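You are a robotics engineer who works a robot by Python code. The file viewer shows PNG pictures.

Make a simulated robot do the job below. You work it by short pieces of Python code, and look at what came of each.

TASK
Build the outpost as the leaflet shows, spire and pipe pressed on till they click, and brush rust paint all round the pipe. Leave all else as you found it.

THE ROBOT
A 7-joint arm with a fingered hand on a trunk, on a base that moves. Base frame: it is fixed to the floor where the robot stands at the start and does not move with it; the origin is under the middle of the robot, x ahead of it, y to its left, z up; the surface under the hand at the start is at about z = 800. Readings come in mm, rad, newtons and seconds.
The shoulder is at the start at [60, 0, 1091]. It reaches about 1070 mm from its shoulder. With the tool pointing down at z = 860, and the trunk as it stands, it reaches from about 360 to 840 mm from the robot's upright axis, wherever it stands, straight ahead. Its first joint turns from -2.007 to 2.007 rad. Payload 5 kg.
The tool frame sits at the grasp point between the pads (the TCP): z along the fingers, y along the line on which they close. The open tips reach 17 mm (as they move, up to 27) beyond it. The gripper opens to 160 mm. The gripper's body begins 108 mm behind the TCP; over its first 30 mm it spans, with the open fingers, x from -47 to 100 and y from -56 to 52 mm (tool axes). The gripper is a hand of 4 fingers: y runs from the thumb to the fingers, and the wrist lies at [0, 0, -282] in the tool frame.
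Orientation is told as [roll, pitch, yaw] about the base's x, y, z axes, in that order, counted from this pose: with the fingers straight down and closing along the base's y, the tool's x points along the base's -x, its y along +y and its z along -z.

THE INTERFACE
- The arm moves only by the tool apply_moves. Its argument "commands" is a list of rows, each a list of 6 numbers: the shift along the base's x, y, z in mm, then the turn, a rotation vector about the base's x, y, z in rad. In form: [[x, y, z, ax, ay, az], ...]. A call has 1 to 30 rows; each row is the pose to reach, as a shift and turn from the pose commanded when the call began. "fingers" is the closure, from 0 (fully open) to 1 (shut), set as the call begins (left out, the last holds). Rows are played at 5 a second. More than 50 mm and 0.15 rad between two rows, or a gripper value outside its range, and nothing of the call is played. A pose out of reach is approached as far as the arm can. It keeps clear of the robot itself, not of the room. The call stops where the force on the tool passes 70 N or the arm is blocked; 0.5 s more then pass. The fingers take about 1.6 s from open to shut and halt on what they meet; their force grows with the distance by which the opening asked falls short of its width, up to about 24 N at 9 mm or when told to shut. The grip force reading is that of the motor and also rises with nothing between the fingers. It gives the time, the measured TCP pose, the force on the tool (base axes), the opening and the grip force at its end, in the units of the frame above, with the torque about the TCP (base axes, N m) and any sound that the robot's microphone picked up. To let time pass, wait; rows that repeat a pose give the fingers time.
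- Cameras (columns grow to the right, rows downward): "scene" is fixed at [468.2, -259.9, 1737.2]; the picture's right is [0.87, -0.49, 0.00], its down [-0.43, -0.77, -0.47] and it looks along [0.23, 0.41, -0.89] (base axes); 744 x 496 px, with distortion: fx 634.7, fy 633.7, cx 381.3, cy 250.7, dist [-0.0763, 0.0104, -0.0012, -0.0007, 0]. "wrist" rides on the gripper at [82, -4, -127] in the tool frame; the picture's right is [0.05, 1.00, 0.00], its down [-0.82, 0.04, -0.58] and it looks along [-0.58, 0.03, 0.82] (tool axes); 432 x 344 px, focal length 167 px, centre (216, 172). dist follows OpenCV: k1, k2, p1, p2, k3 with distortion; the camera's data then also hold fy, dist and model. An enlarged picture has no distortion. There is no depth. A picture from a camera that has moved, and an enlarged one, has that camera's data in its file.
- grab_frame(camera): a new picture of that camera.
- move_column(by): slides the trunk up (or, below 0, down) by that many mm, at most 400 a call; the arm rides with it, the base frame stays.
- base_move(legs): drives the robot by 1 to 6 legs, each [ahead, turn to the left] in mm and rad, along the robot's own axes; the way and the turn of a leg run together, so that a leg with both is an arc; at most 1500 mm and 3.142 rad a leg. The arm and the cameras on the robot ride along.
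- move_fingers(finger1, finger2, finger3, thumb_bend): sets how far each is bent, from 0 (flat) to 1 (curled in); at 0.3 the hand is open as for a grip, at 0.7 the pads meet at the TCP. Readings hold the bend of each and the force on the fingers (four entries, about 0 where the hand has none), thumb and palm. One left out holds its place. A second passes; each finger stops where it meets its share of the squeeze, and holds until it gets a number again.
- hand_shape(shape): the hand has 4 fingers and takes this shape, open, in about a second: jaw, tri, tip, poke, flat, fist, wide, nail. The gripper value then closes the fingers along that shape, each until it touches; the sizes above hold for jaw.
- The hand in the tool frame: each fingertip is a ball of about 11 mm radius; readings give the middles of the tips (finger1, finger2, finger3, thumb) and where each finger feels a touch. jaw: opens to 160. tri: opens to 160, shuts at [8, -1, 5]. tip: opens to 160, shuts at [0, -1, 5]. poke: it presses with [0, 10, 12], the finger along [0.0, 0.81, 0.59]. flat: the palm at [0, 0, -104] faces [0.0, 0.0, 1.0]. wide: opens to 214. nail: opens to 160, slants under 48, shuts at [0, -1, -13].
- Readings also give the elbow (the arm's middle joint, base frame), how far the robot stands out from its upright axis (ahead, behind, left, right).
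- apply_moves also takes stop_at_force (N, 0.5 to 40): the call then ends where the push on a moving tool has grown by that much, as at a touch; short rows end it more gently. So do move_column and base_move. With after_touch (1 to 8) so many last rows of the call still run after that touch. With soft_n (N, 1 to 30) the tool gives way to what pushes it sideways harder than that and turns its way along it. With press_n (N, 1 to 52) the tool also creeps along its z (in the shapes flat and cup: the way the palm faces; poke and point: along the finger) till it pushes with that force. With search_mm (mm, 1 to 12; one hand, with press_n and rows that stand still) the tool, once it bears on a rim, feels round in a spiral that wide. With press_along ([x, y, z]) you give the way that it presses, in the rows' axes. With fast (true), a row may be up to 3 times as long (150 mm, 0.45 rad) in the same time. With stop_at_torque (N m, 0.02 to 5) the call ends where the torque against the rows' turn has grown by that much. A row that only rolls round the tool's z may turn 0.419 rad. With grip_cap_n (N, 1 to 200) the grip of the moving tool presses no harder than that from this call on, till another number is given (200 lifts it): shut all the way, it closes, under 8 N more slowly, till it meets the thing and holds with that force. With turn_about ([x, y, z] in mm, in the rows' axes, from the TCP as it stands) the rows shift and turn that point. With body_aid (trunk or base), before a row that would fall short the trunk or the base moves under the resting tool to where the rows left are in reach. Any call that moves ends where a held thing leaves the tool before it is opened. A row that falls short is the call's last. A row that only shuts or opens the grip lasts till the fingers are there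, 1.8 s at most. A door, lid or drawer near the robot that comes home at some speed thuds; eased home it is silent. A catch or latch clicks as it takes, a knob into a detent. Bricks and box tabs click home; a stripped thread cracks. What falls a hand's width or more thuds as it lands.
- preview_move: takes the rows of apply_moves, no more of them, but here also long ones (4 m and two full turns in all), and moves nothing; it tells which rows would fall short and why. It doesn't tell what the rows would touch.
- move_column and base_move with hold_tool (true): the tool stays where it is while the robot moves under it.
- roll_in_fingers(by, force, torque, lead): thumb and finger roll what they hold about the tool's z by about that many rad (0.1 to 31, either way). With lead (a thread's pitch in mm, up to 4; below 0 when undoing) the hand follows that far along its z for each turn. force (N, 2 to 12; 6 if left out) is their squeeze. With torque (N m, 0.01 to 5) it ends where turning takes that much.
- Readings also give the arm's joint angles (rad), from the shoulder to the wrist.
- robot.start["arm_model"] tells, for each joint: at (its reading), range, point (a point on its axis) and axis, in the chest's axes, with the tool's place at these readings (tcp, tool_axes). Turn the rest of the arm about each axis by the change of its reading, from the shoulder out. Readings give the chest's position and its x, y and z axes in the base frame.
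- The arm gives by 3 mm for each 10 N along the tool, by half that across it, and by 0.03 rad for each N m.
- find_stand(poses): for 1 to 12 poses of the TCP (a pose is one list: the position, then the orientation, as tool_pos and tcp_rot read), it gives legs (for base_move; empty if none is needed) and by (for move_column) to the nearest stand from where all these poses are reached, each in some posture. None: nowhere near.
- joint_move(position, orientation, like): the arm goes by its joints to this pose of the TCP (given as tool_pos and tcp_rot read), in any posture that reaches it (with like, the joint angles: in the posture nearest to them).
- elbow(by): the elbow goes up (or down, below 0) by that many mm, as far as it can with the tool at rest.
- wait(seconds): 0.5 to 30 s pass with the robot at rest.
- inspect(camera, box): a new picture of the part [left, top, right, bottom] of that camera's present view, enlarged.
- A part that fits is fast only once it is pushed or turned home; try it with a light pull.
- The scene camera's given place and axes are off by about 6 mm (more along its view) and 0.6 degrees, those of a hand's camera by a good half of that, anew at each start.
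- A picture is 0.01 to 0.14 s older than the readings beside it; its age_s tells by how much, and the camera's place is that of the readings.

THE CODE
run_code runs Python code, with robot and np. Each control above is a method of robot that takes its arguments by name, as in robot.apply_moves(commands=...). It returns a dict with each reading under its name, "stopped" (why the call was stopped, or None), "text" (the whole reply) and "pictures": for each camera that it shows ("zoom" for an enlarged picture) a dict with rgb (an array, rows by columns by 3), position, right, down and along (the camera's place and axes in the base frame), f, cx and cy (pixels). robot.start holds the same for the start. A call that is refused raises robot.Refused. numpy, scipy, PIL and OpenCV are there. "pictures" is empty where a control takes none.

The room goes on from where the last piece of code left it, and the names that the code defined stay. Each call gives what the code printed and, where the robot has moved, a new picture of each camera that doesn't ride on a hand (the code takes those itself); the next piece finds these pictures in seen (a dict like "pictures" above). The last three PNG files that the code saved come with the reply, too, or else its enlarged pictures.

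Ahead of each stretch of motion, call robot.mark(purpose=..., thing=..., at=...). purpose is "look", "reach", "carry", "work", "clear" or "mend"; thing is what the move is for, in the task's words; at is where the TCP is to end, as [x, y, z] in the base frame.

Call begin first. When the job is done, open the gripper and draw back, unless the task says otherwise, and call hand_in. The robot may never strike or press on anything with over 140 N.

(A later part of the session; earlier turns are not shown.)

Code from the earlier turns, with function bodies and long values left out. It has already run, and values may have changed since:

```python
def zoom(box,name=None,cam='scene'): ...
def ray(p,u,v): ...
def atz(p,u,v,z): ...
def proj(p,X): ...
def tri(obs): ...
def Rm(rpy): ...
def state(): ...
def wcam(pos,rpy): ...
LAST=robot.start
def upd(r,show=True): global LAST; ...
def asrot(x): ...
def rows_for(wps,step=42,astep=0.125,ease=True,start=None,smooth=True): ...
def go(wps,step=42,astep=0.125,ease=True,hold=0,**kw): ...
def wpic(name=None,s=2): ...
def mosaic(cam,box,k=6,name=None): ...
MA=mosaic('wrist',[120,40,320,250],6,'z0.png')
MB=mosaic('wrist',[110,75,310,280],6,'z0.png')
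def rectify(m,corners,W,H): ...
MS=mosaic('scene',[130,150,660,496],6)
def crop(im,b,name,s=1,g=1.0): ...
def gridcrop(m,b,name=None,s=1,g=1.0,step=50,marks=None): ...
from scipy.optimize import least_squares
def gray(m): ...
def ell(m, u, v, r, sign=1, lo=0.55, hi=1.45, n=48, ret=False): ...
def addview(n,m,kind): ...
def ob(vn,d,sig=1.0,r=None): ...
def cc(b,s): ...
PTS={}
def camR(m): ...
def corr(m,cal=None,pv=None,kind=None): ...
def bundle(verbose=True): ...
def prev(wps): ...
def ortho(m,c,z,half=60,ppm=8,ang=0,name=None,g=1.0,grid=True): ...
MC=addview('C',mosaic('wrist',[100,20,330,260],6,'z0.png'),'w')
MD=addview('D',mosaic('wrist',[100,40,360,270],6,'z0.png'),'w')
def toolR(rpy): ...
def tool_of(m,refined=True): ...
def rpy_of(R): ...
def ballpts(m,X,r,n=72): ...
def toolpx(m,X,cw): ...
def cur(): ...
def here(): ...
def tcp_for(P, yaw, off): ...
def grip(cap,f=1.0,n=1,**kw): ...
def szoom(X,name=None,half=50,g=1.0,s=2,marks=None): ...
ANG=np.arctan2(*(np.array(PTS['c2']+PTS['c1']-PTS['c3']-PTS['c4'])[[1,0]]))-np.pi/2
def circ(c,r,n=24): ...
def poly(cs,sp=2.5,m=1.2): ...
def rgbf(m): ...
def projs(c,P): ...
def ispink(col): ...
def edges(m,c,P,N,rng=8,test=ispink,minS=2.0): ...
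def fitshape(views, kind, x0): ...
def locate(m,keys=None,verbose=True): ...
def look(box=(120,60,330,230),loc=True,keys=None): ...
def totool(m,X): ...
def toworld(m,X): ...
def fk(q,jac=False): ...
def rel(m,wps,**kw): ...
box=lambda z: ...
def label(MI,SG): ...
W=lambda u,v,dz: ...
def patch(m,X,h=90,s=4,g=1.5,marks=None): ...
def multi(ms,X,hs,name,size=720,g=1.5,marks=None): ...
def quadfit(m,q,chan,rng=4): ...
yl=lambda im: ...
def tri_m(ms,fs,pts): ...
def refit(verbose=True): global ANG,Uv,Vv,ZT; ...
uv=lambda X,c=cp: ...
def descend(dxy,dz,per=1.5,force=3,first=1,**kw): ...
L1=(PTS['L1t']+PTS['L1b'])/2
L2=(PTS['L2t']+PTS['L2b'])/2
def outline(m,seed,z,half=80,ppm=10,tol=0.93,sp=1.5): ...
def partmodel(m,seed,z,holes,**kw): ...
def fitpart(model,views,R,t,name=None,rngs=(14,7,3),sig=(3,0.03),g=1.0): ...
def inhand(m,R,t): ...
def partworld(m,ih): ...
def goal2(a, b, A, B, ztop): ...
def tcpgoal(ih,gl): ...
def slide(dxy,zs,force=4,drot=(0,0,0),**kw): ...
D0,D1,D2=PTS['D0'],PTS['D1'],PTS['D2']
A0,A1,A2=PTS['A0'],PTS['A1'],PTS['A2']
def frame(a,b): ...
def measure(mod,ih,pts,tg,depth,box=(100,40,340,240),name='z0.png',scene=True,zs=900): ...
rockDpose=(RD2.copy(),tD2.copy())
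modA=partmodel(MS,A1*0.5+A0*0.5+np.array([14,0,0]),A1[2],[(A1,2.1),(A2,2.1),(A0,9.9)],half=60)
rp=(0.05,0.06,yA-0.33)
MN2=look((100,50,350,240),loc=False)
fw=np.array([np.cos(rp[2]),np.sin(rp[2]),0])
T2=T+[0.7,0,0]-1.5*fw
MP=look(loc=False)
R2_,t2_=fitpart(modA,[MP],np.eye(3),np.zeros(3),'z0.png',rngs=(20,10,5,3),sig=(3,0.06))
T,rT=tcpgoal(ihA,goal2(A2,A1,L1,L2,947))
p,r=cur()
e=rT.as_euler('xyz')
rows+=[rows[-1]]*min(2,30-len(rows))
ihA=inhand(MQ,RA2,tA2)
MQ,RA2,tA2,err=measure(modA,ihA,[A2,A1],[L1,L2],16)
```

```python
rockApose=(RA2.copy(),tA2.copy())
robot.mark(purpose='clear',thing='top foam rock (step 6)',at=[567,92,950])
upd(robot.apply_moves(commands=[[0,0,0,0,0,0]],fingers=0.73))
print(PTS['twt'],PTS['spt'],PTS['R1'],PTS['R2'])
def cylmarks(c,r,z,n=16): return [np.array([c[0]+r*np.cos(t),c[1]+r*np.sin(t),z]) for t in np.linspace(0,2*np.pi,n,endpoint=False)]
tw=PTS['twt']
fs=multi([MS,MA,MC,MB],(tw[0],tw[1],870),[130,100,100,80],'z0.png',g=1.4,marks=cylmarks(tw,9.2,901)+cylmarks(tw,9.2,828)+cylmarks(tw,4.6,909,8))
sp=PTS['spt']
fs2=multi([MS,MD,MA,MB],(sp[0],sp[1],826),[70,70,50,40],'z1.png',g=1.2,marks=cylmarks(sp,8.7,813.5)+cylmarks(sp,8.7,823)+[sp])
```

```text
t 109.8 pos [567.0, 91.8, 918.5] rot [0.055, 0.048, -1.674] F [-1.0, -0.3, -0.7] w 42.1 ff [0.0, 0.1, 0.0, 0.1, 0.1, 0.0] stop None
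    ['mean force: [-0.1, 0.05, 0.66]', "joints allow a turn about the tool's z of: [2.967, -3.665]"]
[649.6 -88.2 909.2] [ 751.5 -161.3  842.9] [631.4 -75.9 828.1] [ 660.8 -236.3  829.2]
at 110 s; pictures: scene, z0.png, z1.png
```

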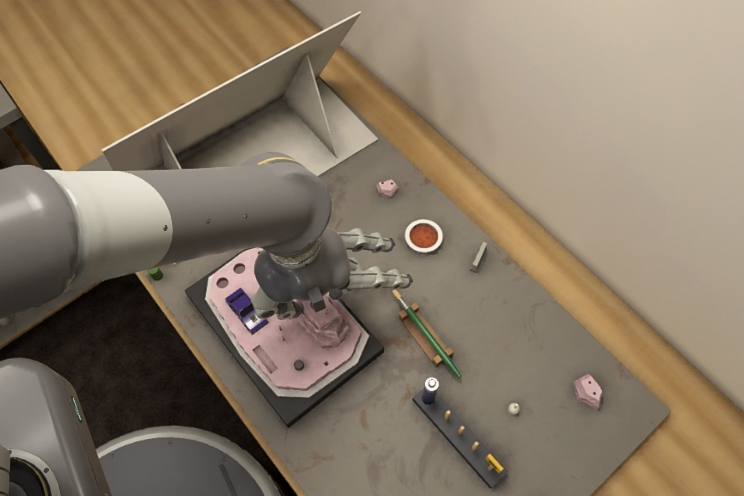

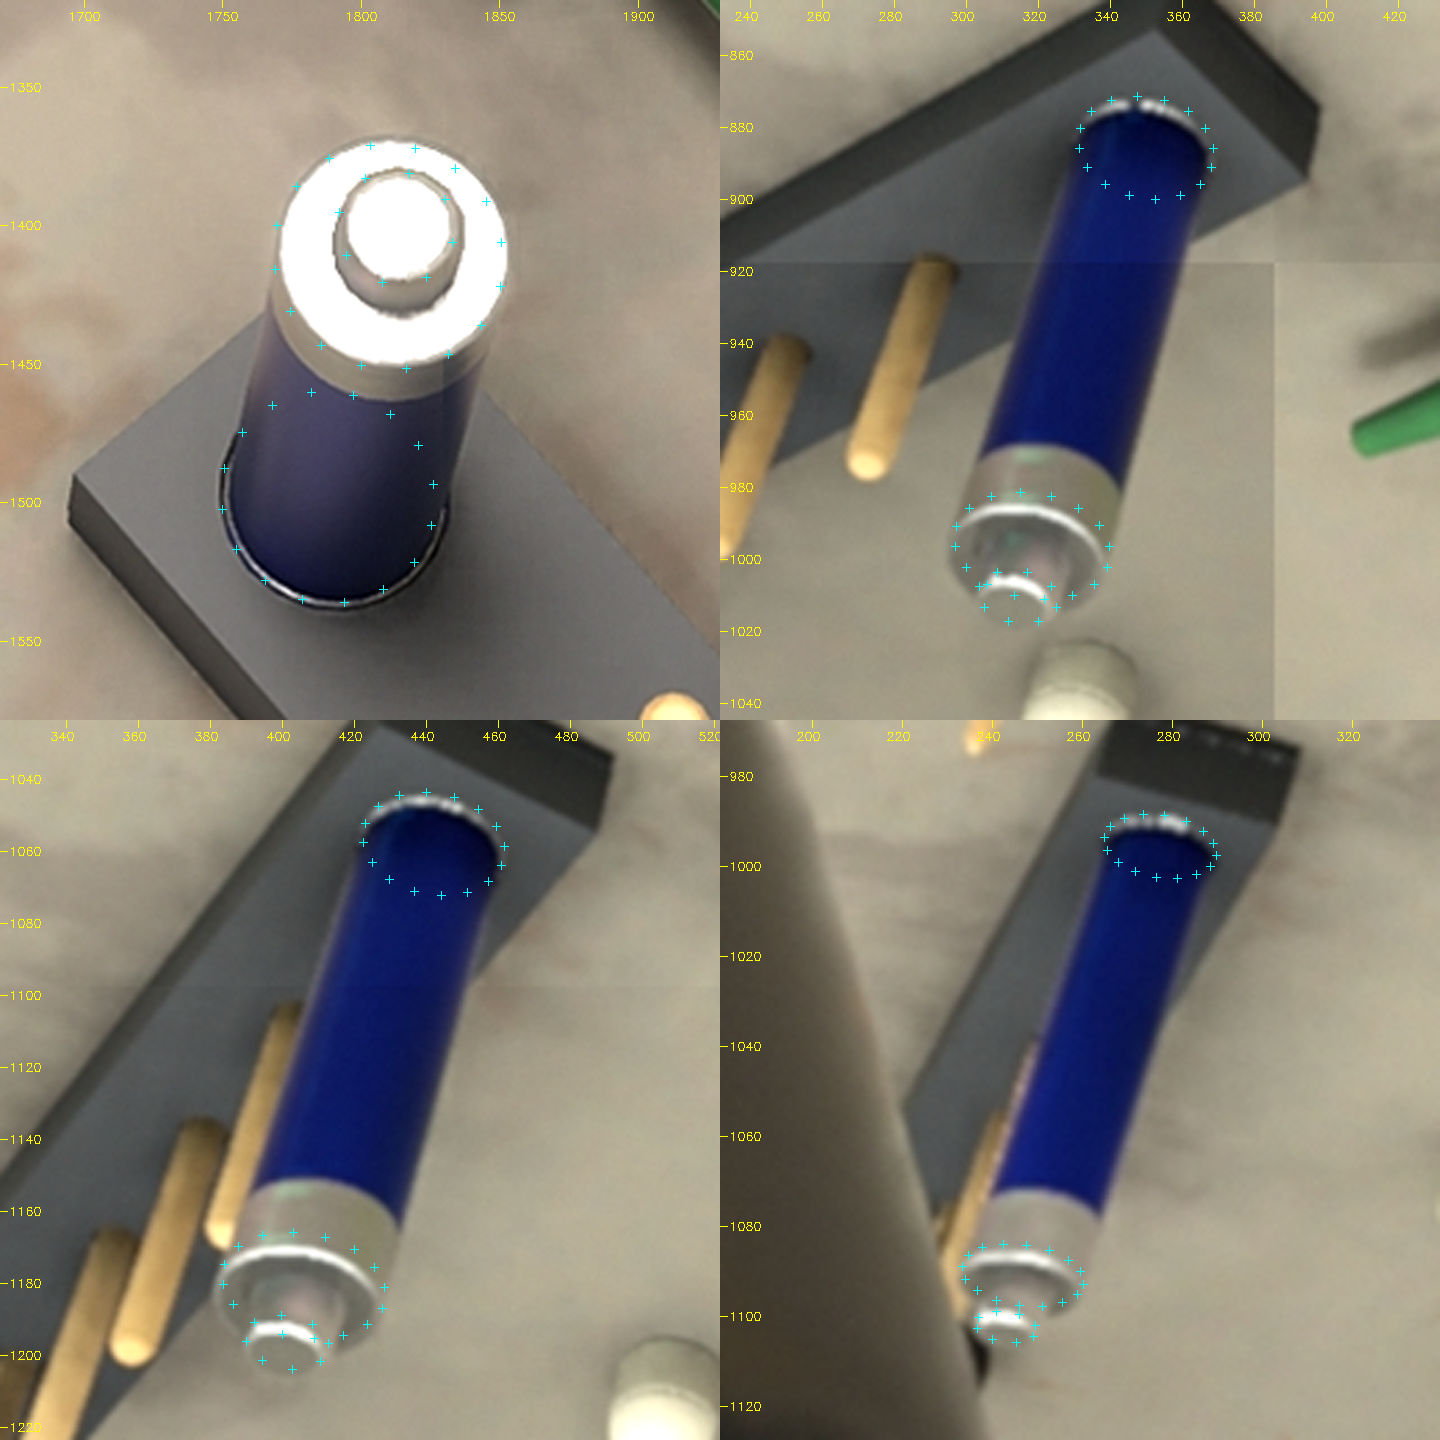

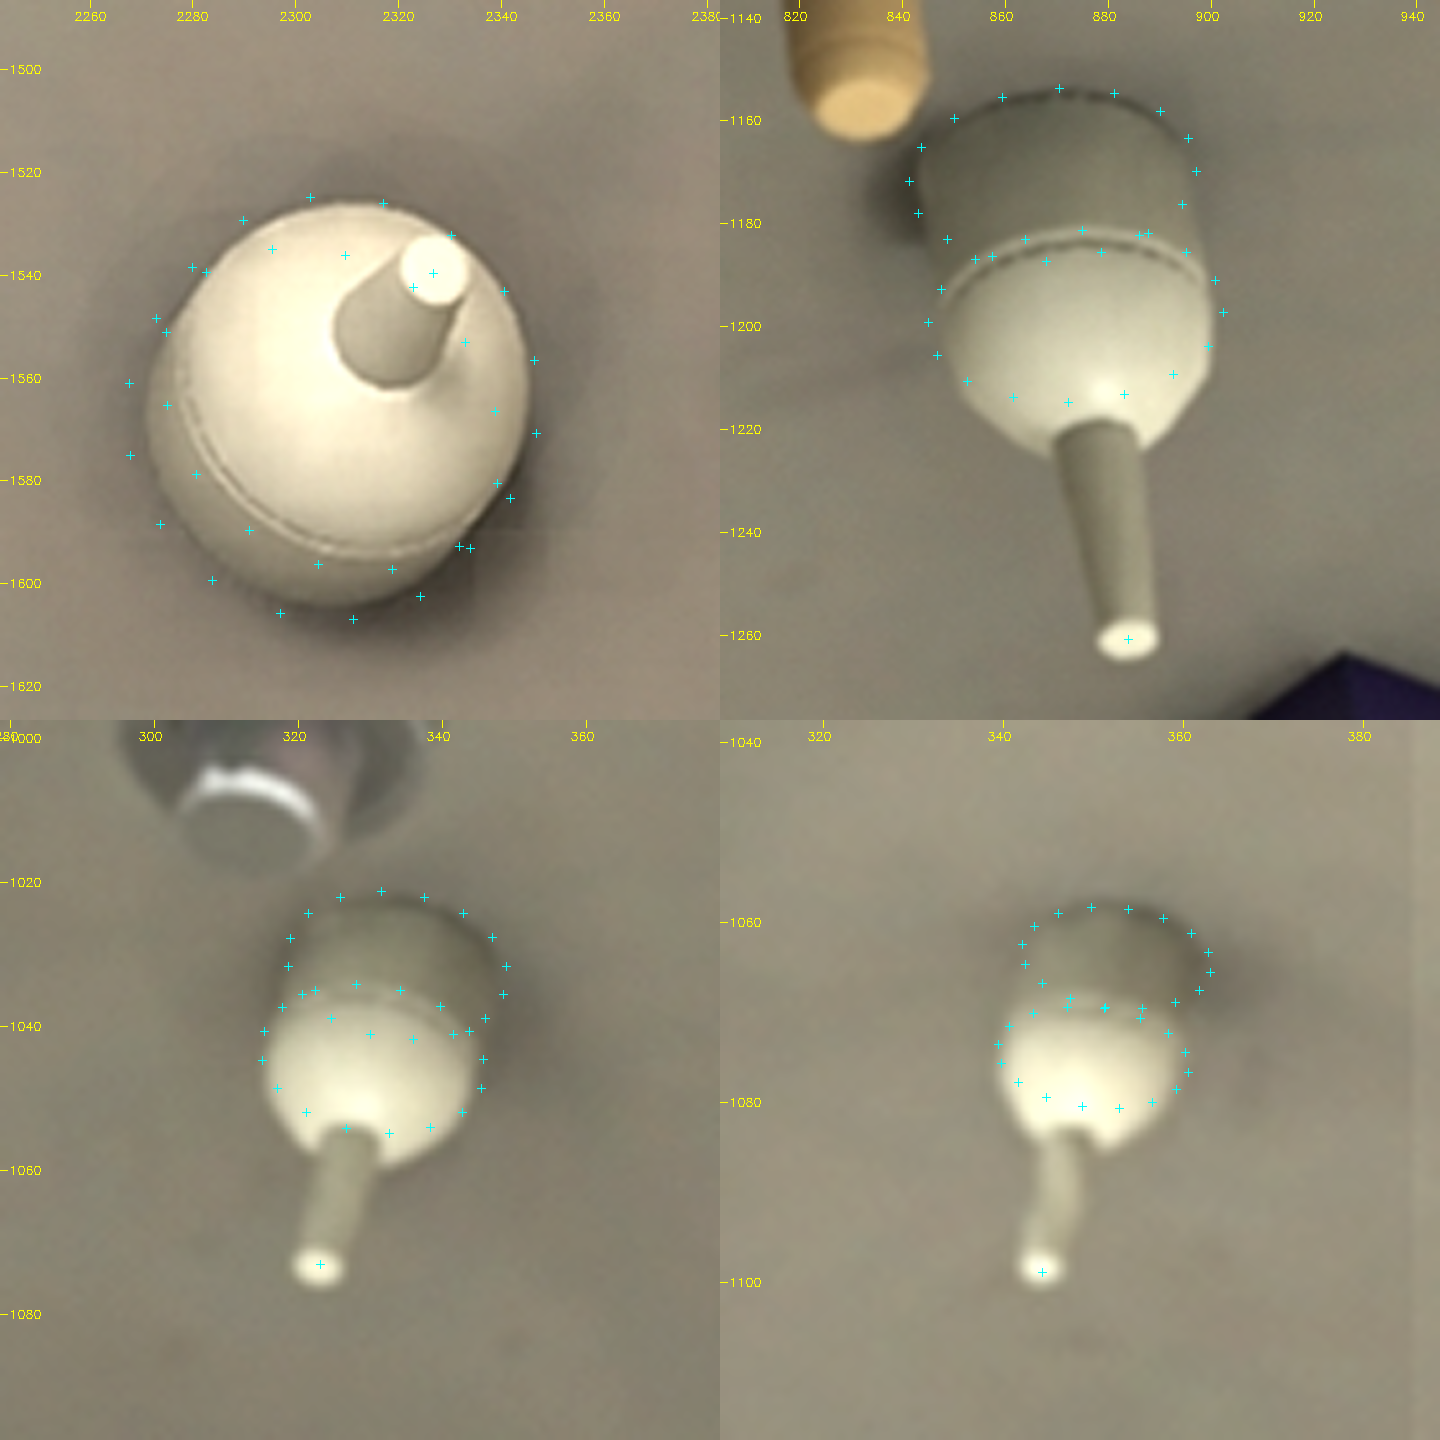

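```python
yU=ANG-np.pi/2
rp=(0.045,0,yU); G=np.array([649.8,-88.4,878.0]); T=G-toolR(rp)@np.array([0,-2.7,5.]); print(T)
p,r=cur()
robot.mark(purpose='reach',thing='blue tower (step 7)',at=[float(x) for x in T])
go([(p+[0,0,20],None),(p+[3,-8,38],None),((630,-50,958),rp),(T+[0,0,66],rp),(T+[0,0,52],rp)],step=30,hold=1,fingers=0.78)
MT=look(loc=False); print(tool_of(MT)[0],rpy_of(tool_of(MT)[1])*1000,LAST['fingertips'])
ST=szoom((650,-88,870),None,32)
mk=cylmarks(G,9.1,902.5)+cylmarks(G,9.1,828)+cylmarks(G,4.6,909.5,8)+[PTS[k] for k in('R1','p1t','p2t','p3t','spt','bre')]
gridcrop(MT,[200,100,1000,900],'z0.png',1.5,1.3,marks=projs(corr(MT),np.array(mk)));
```

```text
[652.2 -87.9 883.1]
t 112.4 pos [653.3, -88.9, 935.8] rot [0.044, -0.001, -1.382] F [0.5, 0.0, -0.4] w 36.9 ff [0.0, 0.0, 0.0, 0.1, 0.1, 0.1] stop None
    ["joints allow a turn about the tool's z of: [5.585, -2.793]"]
[652.8 -89.7 935.3] [   44.5     0.7 -1380.7] [[30.4, 123.5, -14.1], [0.0, 27.5, 5.4], [-29.8, 120.1, -10.6], [0.3, -30.8, 4.0]]
at 112 s; pictures: scene, z0.png
```

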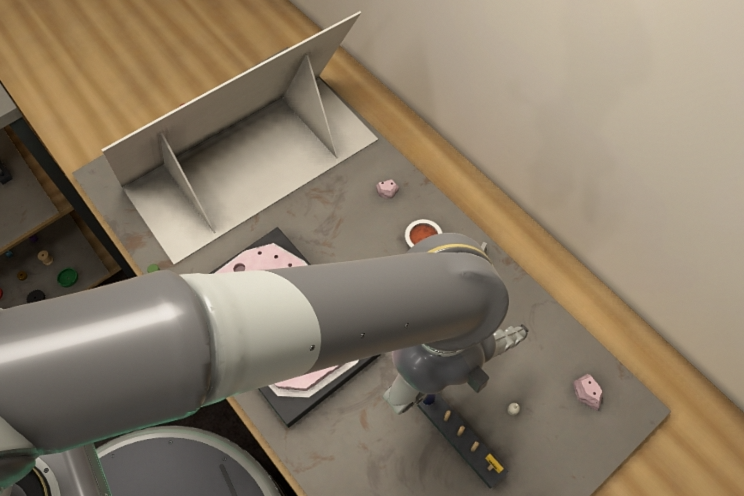

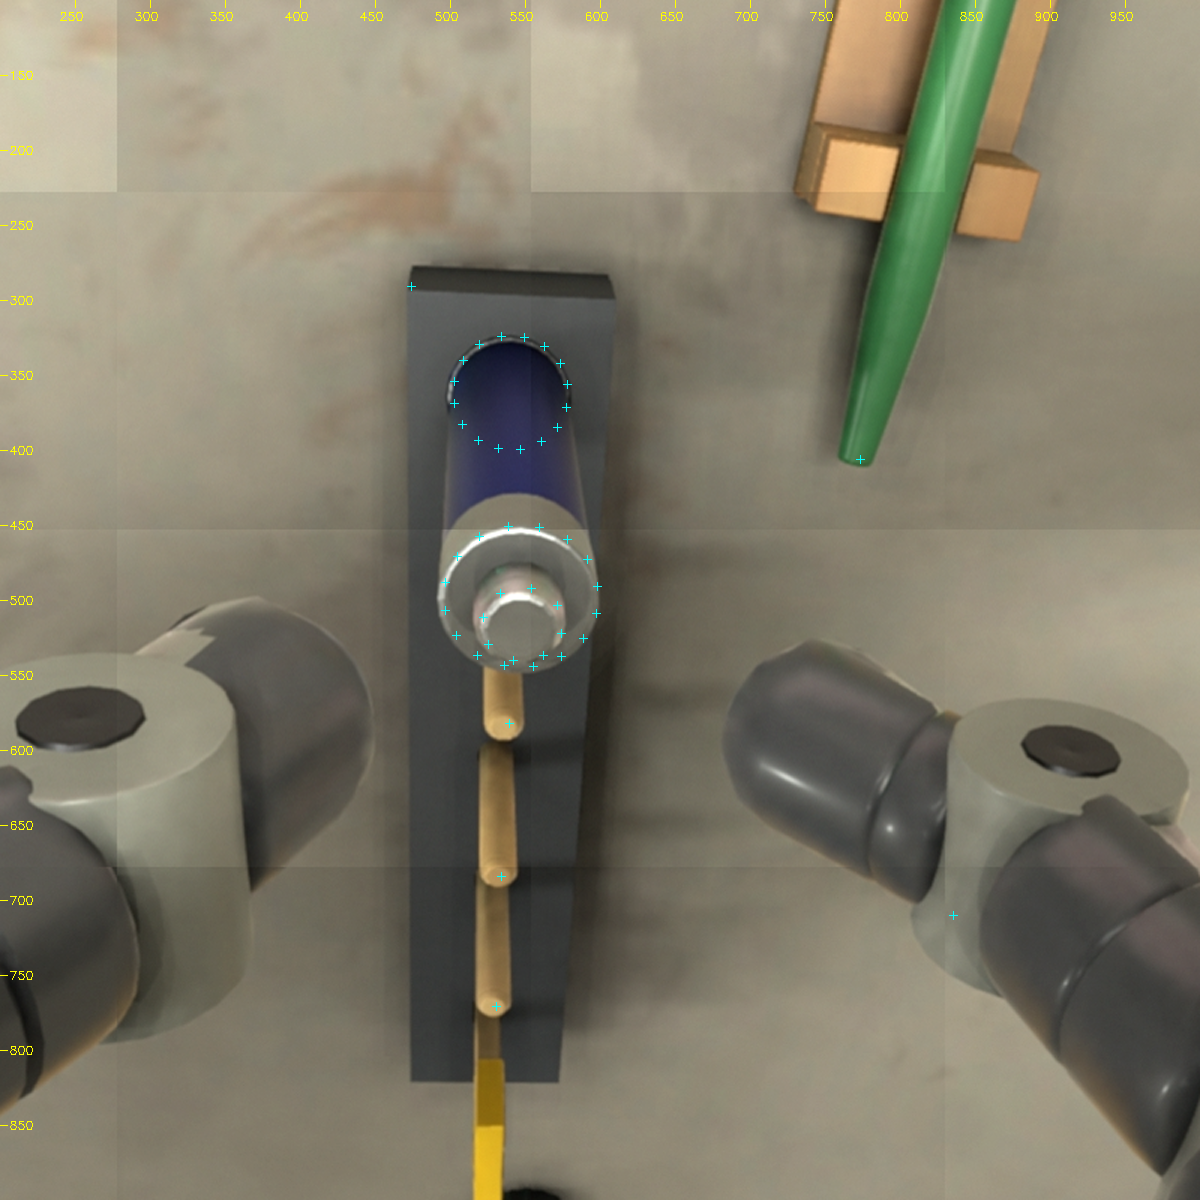

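```python
rel(MT,[(T+[-0.3,-0.3,0],rp)],step=13,hold=1); here()
grip(10,n=2)
MT2=look(loc=False); print(tool_of(MT2)[0],rpy_of(tool_of(MT2)[1])*1000)
gridcrop(MT2,[300,200,900,900],'z0.png',1.5,1.3,marks=projs(corr(MT2),np.array(mk)));
```

```text
t 114.3 pos [652.7, -86.9, 880.6] rot [0.048, -0.002, -1.39] F [-0.1, 0.1, 0.0] w 36.9 ff [0.0, 0.0, 0.1, 0.1, 0.1, 0.1] stop None
    ["joints allow a turn about the tool's z of: [5.411, -2.967]"]
   cmd [ -0.9   1.5 -52.1] [-0.5 -0.6 -4.2] dq mrad [ -16.   82.  -11.   43.  -29. -136.  110.]
here [651.7 -86.4 881.3] [0.0474, 0.0, -1.3903]
t 116.0 pos [652.7, -86.9, 880.7] rot [0.048, -0.002, -1.39] F [-0.1, 0.5, -0.3] w 17.2 ff [0.0, 7.8, 0.1, 0.1, 7.7, 0.0] stop None
    ['mean force: [0.15, 0.17, 0.21]', 'touch: [-, [-1.5, 7.9, 5.2], -, [-1.6, -9.7, 4.0]]', "joints allow a turn about the tool's z of: [5.411, -2.967]"]
   grip 9.9 [[30.4, 115.1, -7.1], [-0.5, 15.5, 4.3], [-30.1, 113.8, -6.2], [-0.1, -20.0, 3.0]] [0.1, 0.67, 0.11, 0.65]
[651.7 -86.3 881.4] [   47.4    -0.1 -1390.2]
at 116 s; pictures: scene, z0.png
```

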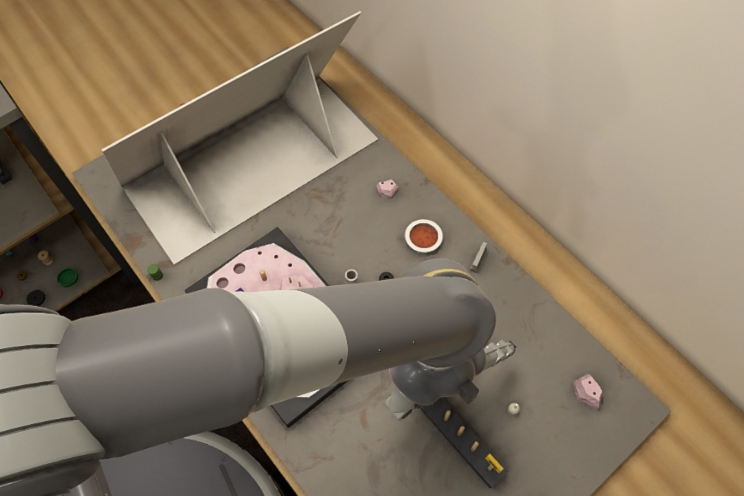

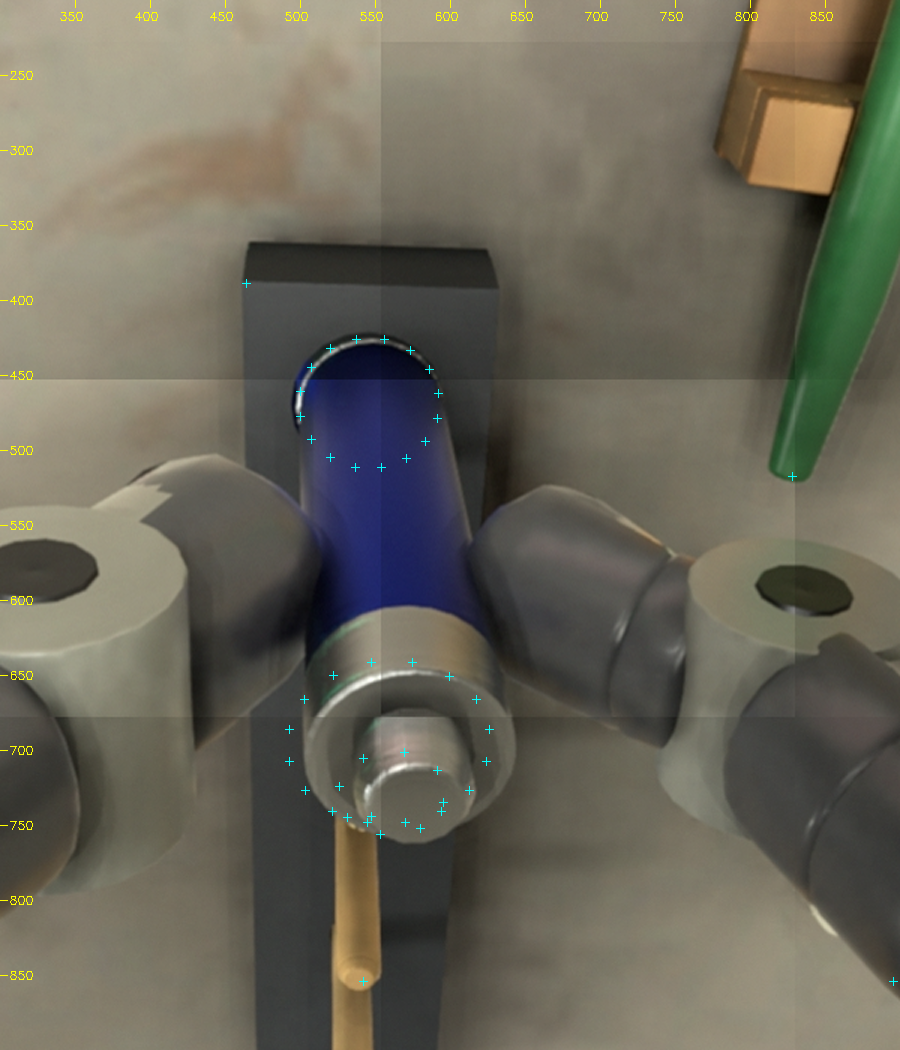

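```python
robot.mark(purpose='carry',thing='blue tower (step 7)',at=[570,88,940])
upd(robot.apply_moves(commands=[[0,0,z,0,0,0] for z in(3,7,12,17,22,27,32)],stop_at_force=5))
MT3=look(loc=False); print(tool_of(MT3)[0],rpy_of(tool_of(MT3)[1])*1000)
ST=szoom((650,-88,870),None,32)
gridcrop(MT3,[350,300,800,850],'z0.png',2,1.5);gridcrop(ST,[0,0,800,850],'z1.png',2,1.5);
```

```text
t 117.9 pos [652.4, -85.3, 914.6] rot [0.048, -0.002, -1.39] F [0.3, -0.6, 0.5] w 17.1 ff [0.1, 8.2, 0.0, 0.1, 8.2, 0.0] stop None
    ['touch: [-, [-2.4, 8.4, 5.5], -, [-1.7, -10.0, 4.0]]', "joints allow a turn about the tool's z of: [5.411, -2.967]"]
[652.9 -86.2 915.2] [   46.6    -0.3 -1388.5]
at 118 s; pictures: scene, z0.png, z1.png
```

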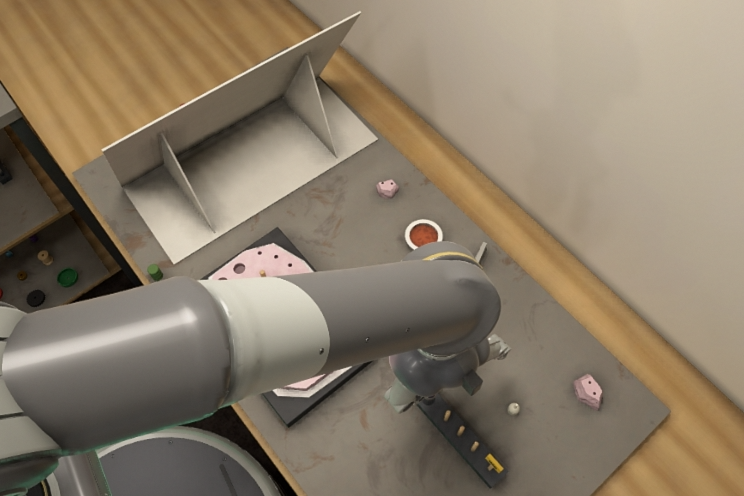

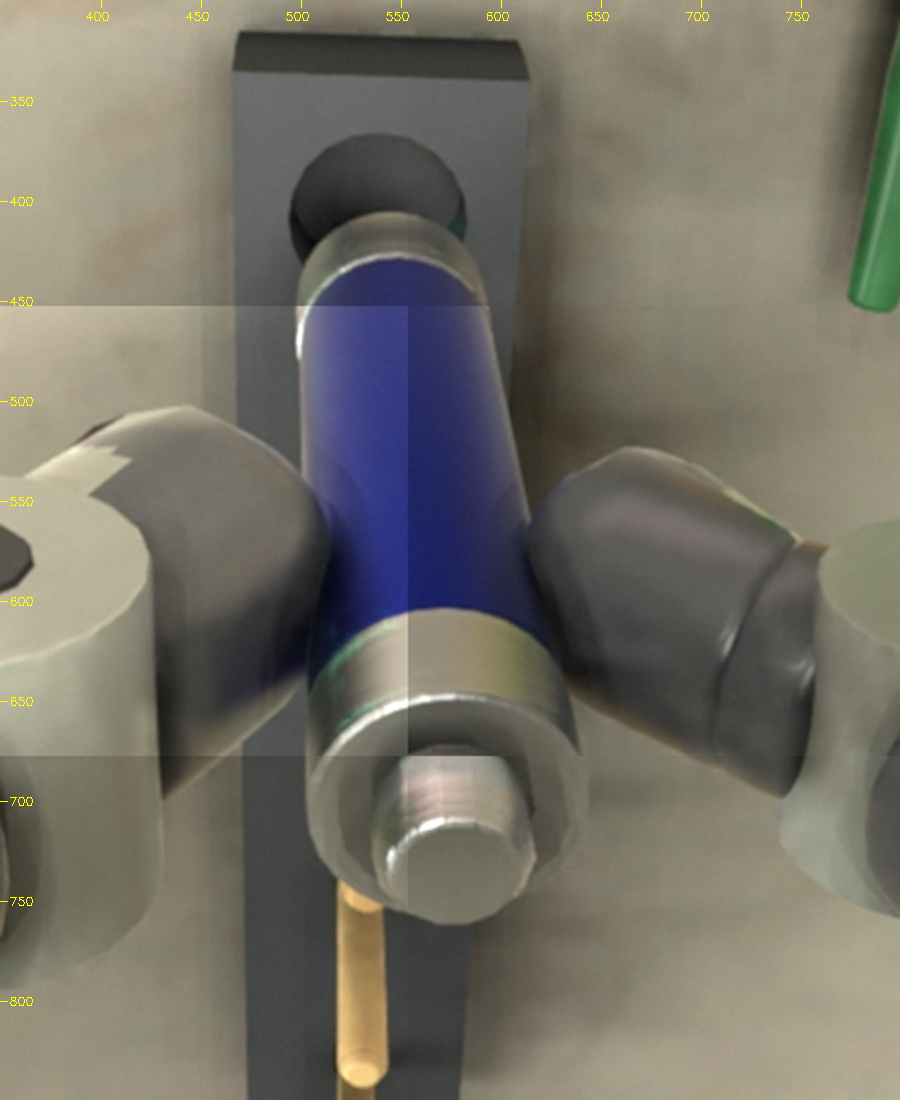

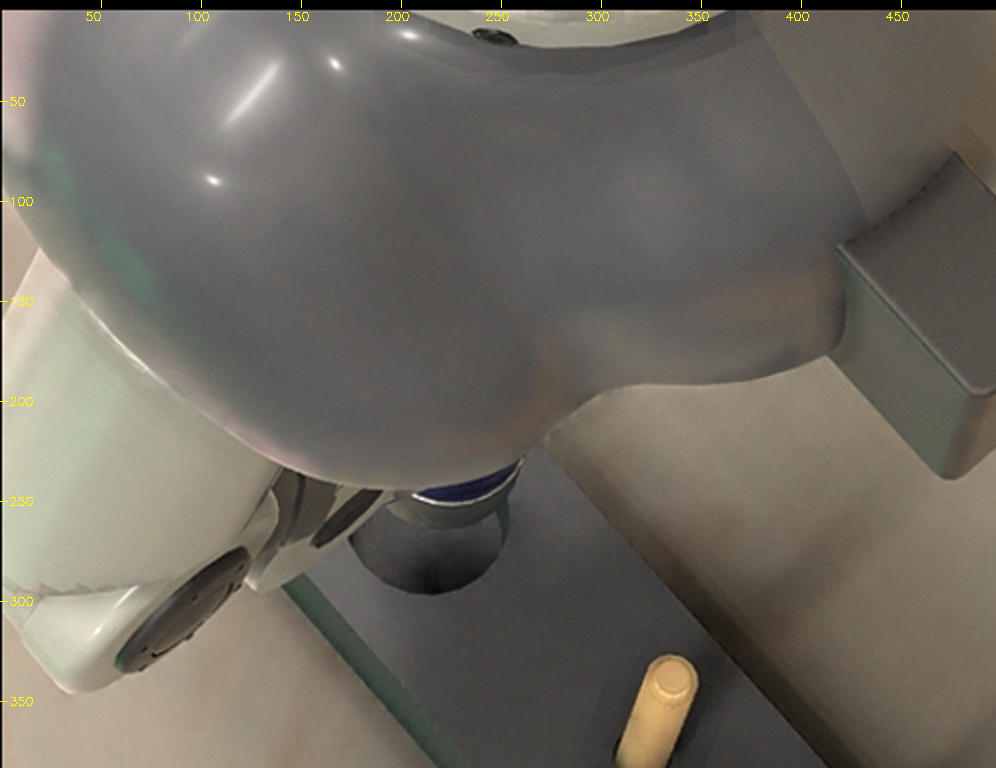

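```python
def circres(c,pts,C,ax,r):
    out=[]
    for q in pts:
        o,d=ray(c,*q); X=o+d*((C-o)@ax)/(d@ax); out.append(np.linalg.norm(X-C)-r)
    return np.array(out)
def fitaxis(groups,x0,extra=None,sig=(3,3,3,0.1,0.1),npar=0):
    # groups: (cam,pts,height(fn of params),radius(fn)); x = base point, tilt x, tilt y, params
    x0=np.array(x0,float)
    def f(x):
        ax=np.array([x[3],x[4],1.]); ax/=np.linalg.norm(ax); r=[]
        for c,pts,h,rad in groups:
            h=h(x[5:]) if callable(h) else h; rad=rad(x[5:]) if callable(rad) else rad
            r.append(circres(c,pts,x[:3]+ax*h,ax,rad)/0.12)
        r.append((x[:5]-x0[:5])/np.array(sig))
        if extra: r.append(extra(x))
        return np.concatenate(r)
    s=least_squares(f,x0,loss='soft_l1',x_scale=[1,1,1,.01,.01]+[1]*(len(x0)-5)); sd=np.sqrt(np.diag(np.linalg.pinv(s.jac.T@s.jac)))
    print('axis',s.x[:3],'tilt',s.x[3:5]*1000,'par',np.round(s.x[5:],2).tolist(),'sd',np.round(sd[:3],2).tolist(),sd[3:5]*1000,np.round(sd[5:],2).tolist(),'rms',np.sqrt((s.fun**2).mean()).round(2)); return s.x
o=cc([200,100],1.5); c=corr(MT); O=lambda L,o:[o(*q) for q in L]
x=fitaxis([(c,O([(510,342),(480,352),(540,352),(458,375),(560,378)],o),0,lambda p:p[2]),(c,O([(517,492),(480,501),(555,502),(450,525),(583,530)],o),lambda p:p[0],lambda p:p[2]),(c,O([(439,598),(598,598),(519,672),(465,652),(575,652),(518,526)],o),lambda p:p[1],lambda p:p[2])],[649.6,-88.7,828.6,0,0,64,74,9.1],sig=(0.3,0.3,1,0.002,0.002))
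zb,hb,hs,rt=x[2],x[5],x[6],x[7]
o=cc([350,300],2); os_=cc([0,0],2); c=corr(MT3); c2=corr(ST)
gr=[(c,O([(398,258),(350,269),(312,301),(450,273),(478,298)],o),0,rt),(c,O([(395,212),(345,226),(312,258),(440,222),(472,252)],o),lambda p:p[0],rt),(c,O([(440,608),(380,620),(335,655),(505,620),(548,655)],o),hb,rt),(c,O([(309,790),(590,785),(445,692),(345,880),(555,878)],o),hs,rt),
 (c2,O([(455,528),(410,517),(497,512)],os_),lambda p:p[0],rt),(c2,O([(455,503),(412,492),(500,485)],os_),0,rt)]
x=fitaxis(gr,[650,-87,862.4,0,0,-11],sig=(3,3,1.0,0.1,0.1))
```

```text
axis [649.7 -89.  831.2] tilt [-0.5  0.5] par [60.54, 71.08, 9.34] sd [0.16, 0.47, 1.54] [1.7 2.1] [0.7, 0.81, 0.09] rms 1.42
axis [651.4 -88.2 864.2] tilt [ 28.7 -20.5] par [-11.26] sd [0.1, 0.07, 0.27] [2.1 2.3] [0.32] rms 2.1
at 118 s; pictures: none, as the robot has not moved
```

```python
ax=np.array([x[3],x[4],1.]); ax/=np.linalg.norm(ax); hbot=x[5]
bT=totool(MT3,x[:3]+ax*hbot); aT=tool_of(MT3)[1].T@ax
def upright(aT,yaw):
    f=lambda e:(toolR((e[0],e[1],yaw))@aT)[:2]
    e=least_squares(f,[0,0]).x; return (e[0],e[1],yaw)
hole=(rockApose[0]@A0+rockApose[1]+rockDpose[0]@D0+rockDpose[1])/2
rp=upright(aT,yU); T=np.r_[hole[:2],917.5]-toolR(rp)@bT; print(rp,T)
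go([((648,-78,965),None),((625,-20,1000),rp),((T[0]+3,T[1]-10,1006),None),(T+[0,0,16],None),(T,None)],step=26,hold=2)
MU=look((100,40,340,240)); SU=szoom((568,88,925),None,25); print(toworld(MU,bT),tool_of(MU)[1]@aT*1000)
b=toworld(MU,bT); a=tool_of(MU)[1]@aT
mk=np.array(cylmarks(b,rt,b[2])+cylmarks(b-a*hbot,rt,b[2]-hbot)+cylmarks(b+a*(hs-hbot),rt,b[2]+hs-hbot)+cylmarks(hole,9.9,911.4))
gridcrop(MU,[500,400,900,950],'z0.png',2,1.5,marks=projs(corr(MU),mk));gridcrop(SU,[0,0,800,850],'z1.png',3,1.5,marks=projs(corr(SU),mk));
```

```text
(np.float64(0.07115480340048798), np.float64(-0.02563300367520807), np.float64(-1.384947951011358)) [567.9  90.7 979.8]
t 120.7 pos [567.6, 90.6, 978.3] rot [0.071, -0.025, -1.384] F [0.7, -0.2, 0.4] w 16.9 ff [0.0, 8.1, 0.0, 0.1, 8.2, 0.0] stop None
    ['mean force: [0.15, 0.41, -0.81]', 'touch: [-, [-1.8, 8.6, 5.4], -, [-2.8, -10.4, 3.4]]', "joints allow a turn about the tool's z of: [3.142, -3.316]"]
locate n 29 med 0.11 pv [-0.1  0.2 -0.9] [ 1.  -0.  -0.7]
[566.9  88.  917.8] [  -1.4   -2.8 1000. ]
at 121 s; pictures: scene, z0.png, z1.png
```

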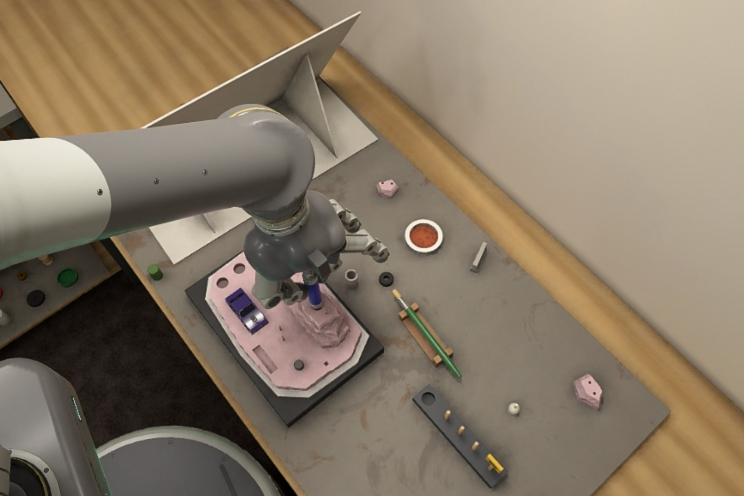

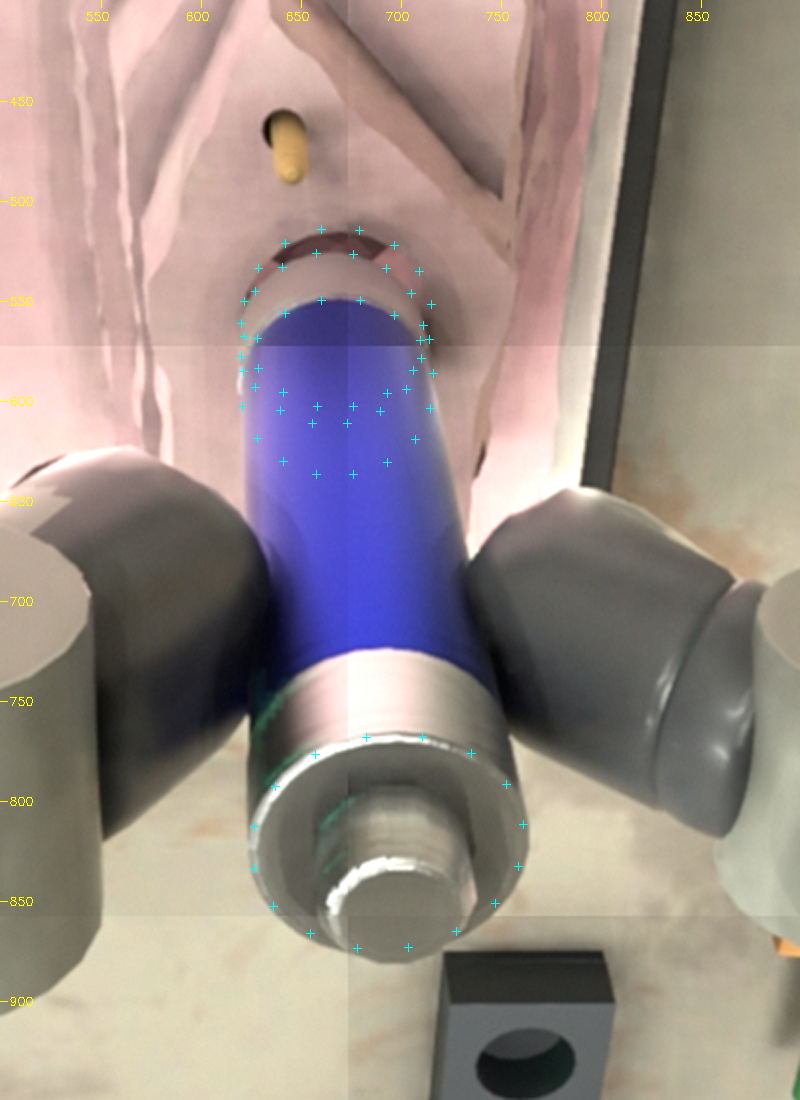

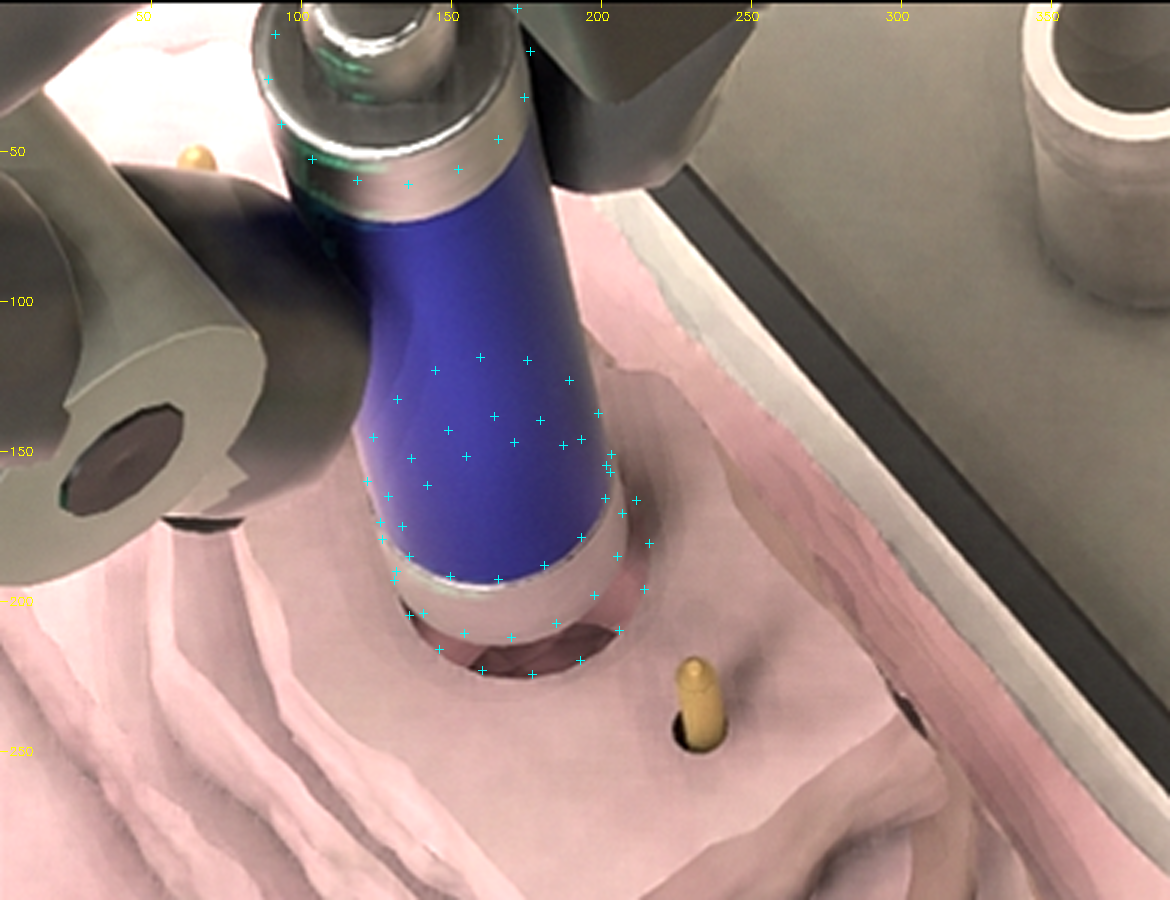

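```python
o=cc([500,400],2); os_=cc([0,0],3); c=corr(MU); c2=corr(SU)
gr=[(c,O([(340,298),(290,310),(255,340),(390,314),(418,340)],o),0,lambda p:p[3]),(c,O([(335,252),(285,265),(253,295),(380,262),(412,292)],o),lambda p:p[0],lambda p:p[3]),(c,O([(385,648),(325,660),(278,695),(450,660),(490,693)],o),lambda p:p[1],lambda p:p[3]),(c,O([(249,830),(529,830),(388,732),(290,925),(492,918)],o),lambda p:p[2],lambda p:p[3]),
 (c2,O([(505,646),(440,627),(570,624),(610,584)],os_),lambda p:p[0],lambda p:p[3]),(c2,O([(485,586),(420,566),(550,564),(595,520)],os_),0,lambda p:p[3]),(c2,O([(405,223),(340,210),(470,200),(515,155)],os_),lambda p:p[1],lambda p:p[3]),(c2,O([(385,160),(300,135),(470,128),(254,45),(521,30)],os_),lambda p:p[2],lambda p:p[3])]
x=fitaxis(gr,[567,88,929,0,0,-11.3,60.5,71,9.3],sig=(3,3,3,0.1,0.1))
xh=fitaxis([(c,O([(335,231),(290,243),(385,240),(268,262)],o),0,9.9),(c2,O([(525,679),(460,664),(590,660),(630,620),(415,622)],os_),0,9.9)],[*hole[:2],911.4,0,0],sig=(2,2,0.2,0.001,0.001))
ax=np.array([x[3],x[4],1.]); b=x[:3]+ax*x[5]; print(b,b[:2]-xh[:2],hole)
```

```text
axis [566.9  87.8 929.1] tilt [-4.2 17.5] par [-11.86, 62.77, 72.99, 9.42] sd [0.08, 0.05, 0.21] [1.4 0.9] [0.22, 0.2, 0.22, 0.05] rms 1.01
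axis [568.   87.3 911.3] tilt [-0. -0.] par [] sd [0.09, 0.07, 0.16] [1. 1.] [] rms 0.73
[566.9  87.6 917.2] [-1.   0.3] [567.9  87.6 903.4]
at 121 s; pictures: none, as the robot has not moved
```

```python
ax/=np.linalg.norm(ax); bT=totool(MU,b); aT=tool_of(MU)[1].T@ax; hole=xh[:3].copy(); TW=x[5:].copy()
p,R=tool_of(MU); rp=upright(aT,rpy_of(R)[2]); T=np.r_[b[:2]+0.75*(hole-b)[:2],913.8]-toolR(rp)@bT
rel(MU,[(T,rp)],step=2,hold=2)
MU=look((100,40,340,240)); SU=szoom((568,88,925),None,25); b=toworld(MU,bT); a=tool_of(MU)[1]@aT; print(b,b-hole,a*1000)
mk=np.array(cylmarks(b,9.4,b[2])+cylmarks(b-a*TW[0],9.4,b[2]-TW[0])+cylmarks(b+a*(TW[2]-TW[0]),9.4,b[2]+TW[2]-TW[0]))
gridcrop(MU,[570,470,770,650],'z0.png',4,1.5,marks=projs(corr(MU),mk));gridcrop(SU,[60,0,280,260],'z1.png',4,1.5,marks=projs(corr(SU),mk));
```

```text
t 121.6 pos [568.4, 89.5, 975.1] rot [0.069, -0.013, -1.383] F [0.5, -0.9, 0.6] w 16.9 ff [0.0, 8.1, 0.0, 0.0, 8.1, 0.0] stop None
    ['mean force: [0.29, 0.32, -0.21]', 'touch: [-, [-2.1, 9.5, 5.0], -, [-2.5, -10.3, 4.0]]', "joints allow a turn about the tool's z of: [3.142, -3.316]"]
   cmd [ 1.  -1.3 -3.4] [17.5  4.2 -0. ] dq mrad [  9.   7.  -2.   2.  16. -11. -15.]
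locate n 27 med 0.06 pv [ 0.3  0.2 -0. ] [ 0.3 -0.7 -0.6]
[567.2  87.1 913.6] [-0.8 -0.2  2.4] [  -0.6    4.9 1000. ]
at 122 s; pictures: scene, z0.png, z1.png
```

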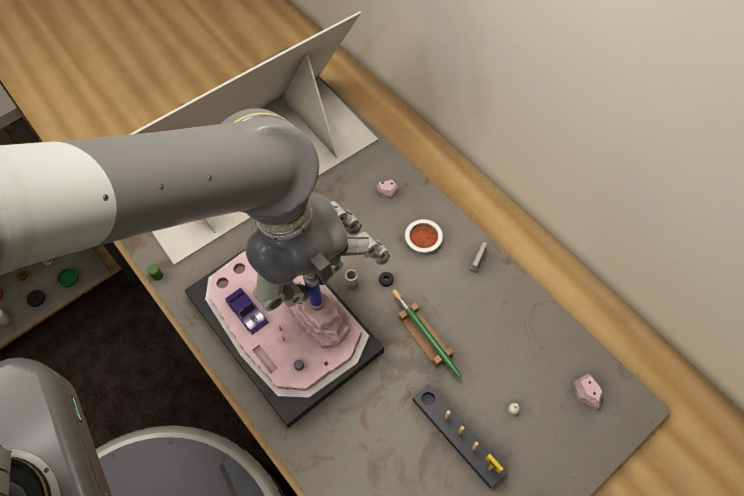

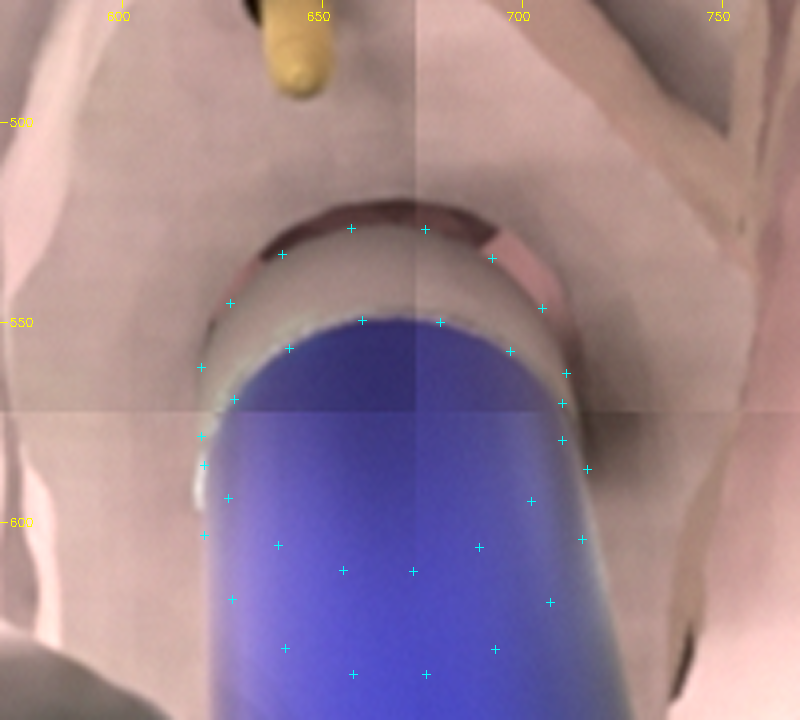

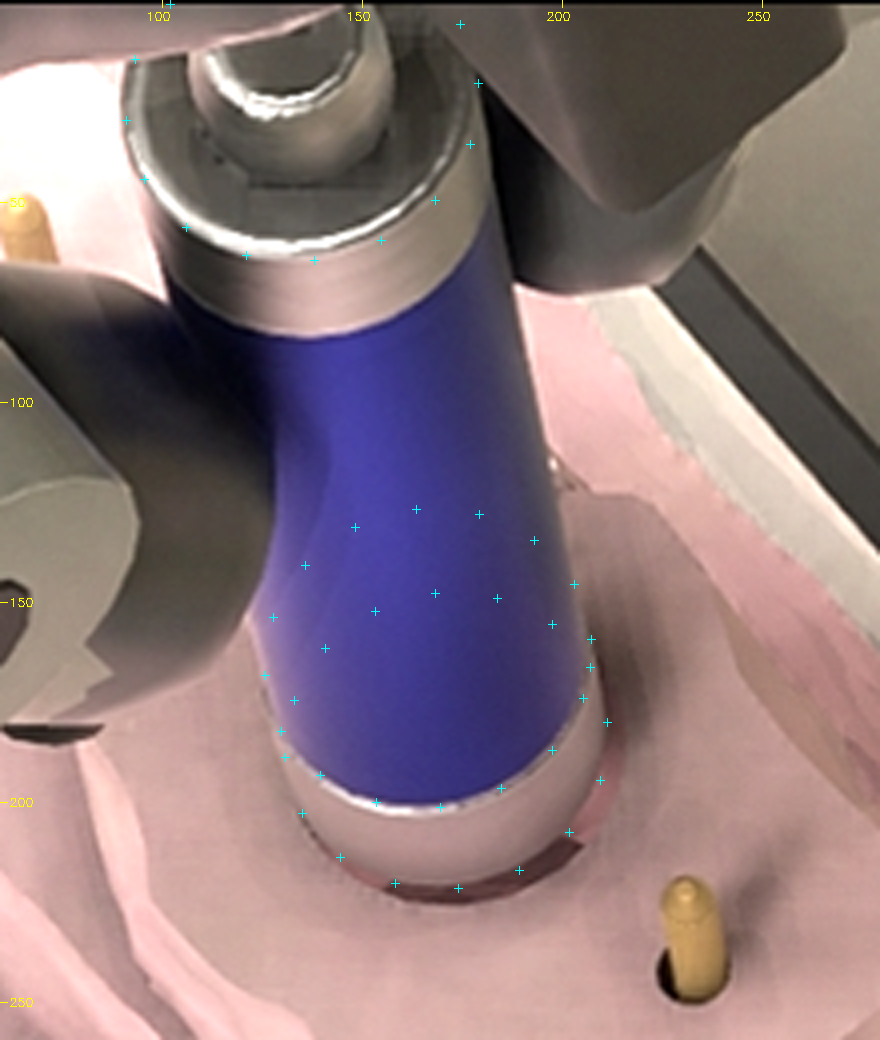

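```python
slide((0.8,0.1),[0.3,0.8,1.6,2.6,3.8,5.2,7,10,13,16,18,20,23,27,31,34,36,37.5,39,40.5,40.5],force=3)
MU=look((100,40,340,240)); SU=szoom((568,88,925),None,25); b=toworld(MU,bT); a=tool_of(MU)[1]@aT; print(b,b-hole,a*1000)
mk=np.array(cylmarks(b+a*(TW[2]-TW[0]),9.4,b[2]+TW[2]-TW[0]))
gridcrop(MU,[500,400,900,950],'z0.png',1.5,1.5,marks=projs(corr(MU),mk));gridcrop(SU,[0,0,380,300],'z1.png',2.5,1.5,marks=projs(corr(SU),mk));
```

```text
t 126.3 pos [570.2, 90.1, 937.6] rot [0.069, -0.013, -1.383] F [0.1, -0.3, 0.7] w 17.1 ff [0.0, 8.5, 0.0, 0.0, 8.7, 0.0] stop stopped in row 21: the force on the tool changed by as much as was asked; the commanded pose now lies on the row's line, as far along as the tool got
    ['touch: [-, [-1.4, 8.3, 4.4], -, [-2.0, -10.2, 3.9]]', "joints allow a turn about the tool's z of: [3.142, -3.316]", "stopped in row 21: the force on the tool changed by as much as was asked; the commanded pose now lies on the row's line, as far along as the tool got"]
locate n 26 med 0.22 pv [0.6 0.9 0.4] [ 0.1 -0.2 -0.4]
[569.   86.2 875.5] [  1.   -1.  -35.8] [   0.6    7.3 1000. ]
at 126 s; pictures: scene, z0.png, z1.png
```

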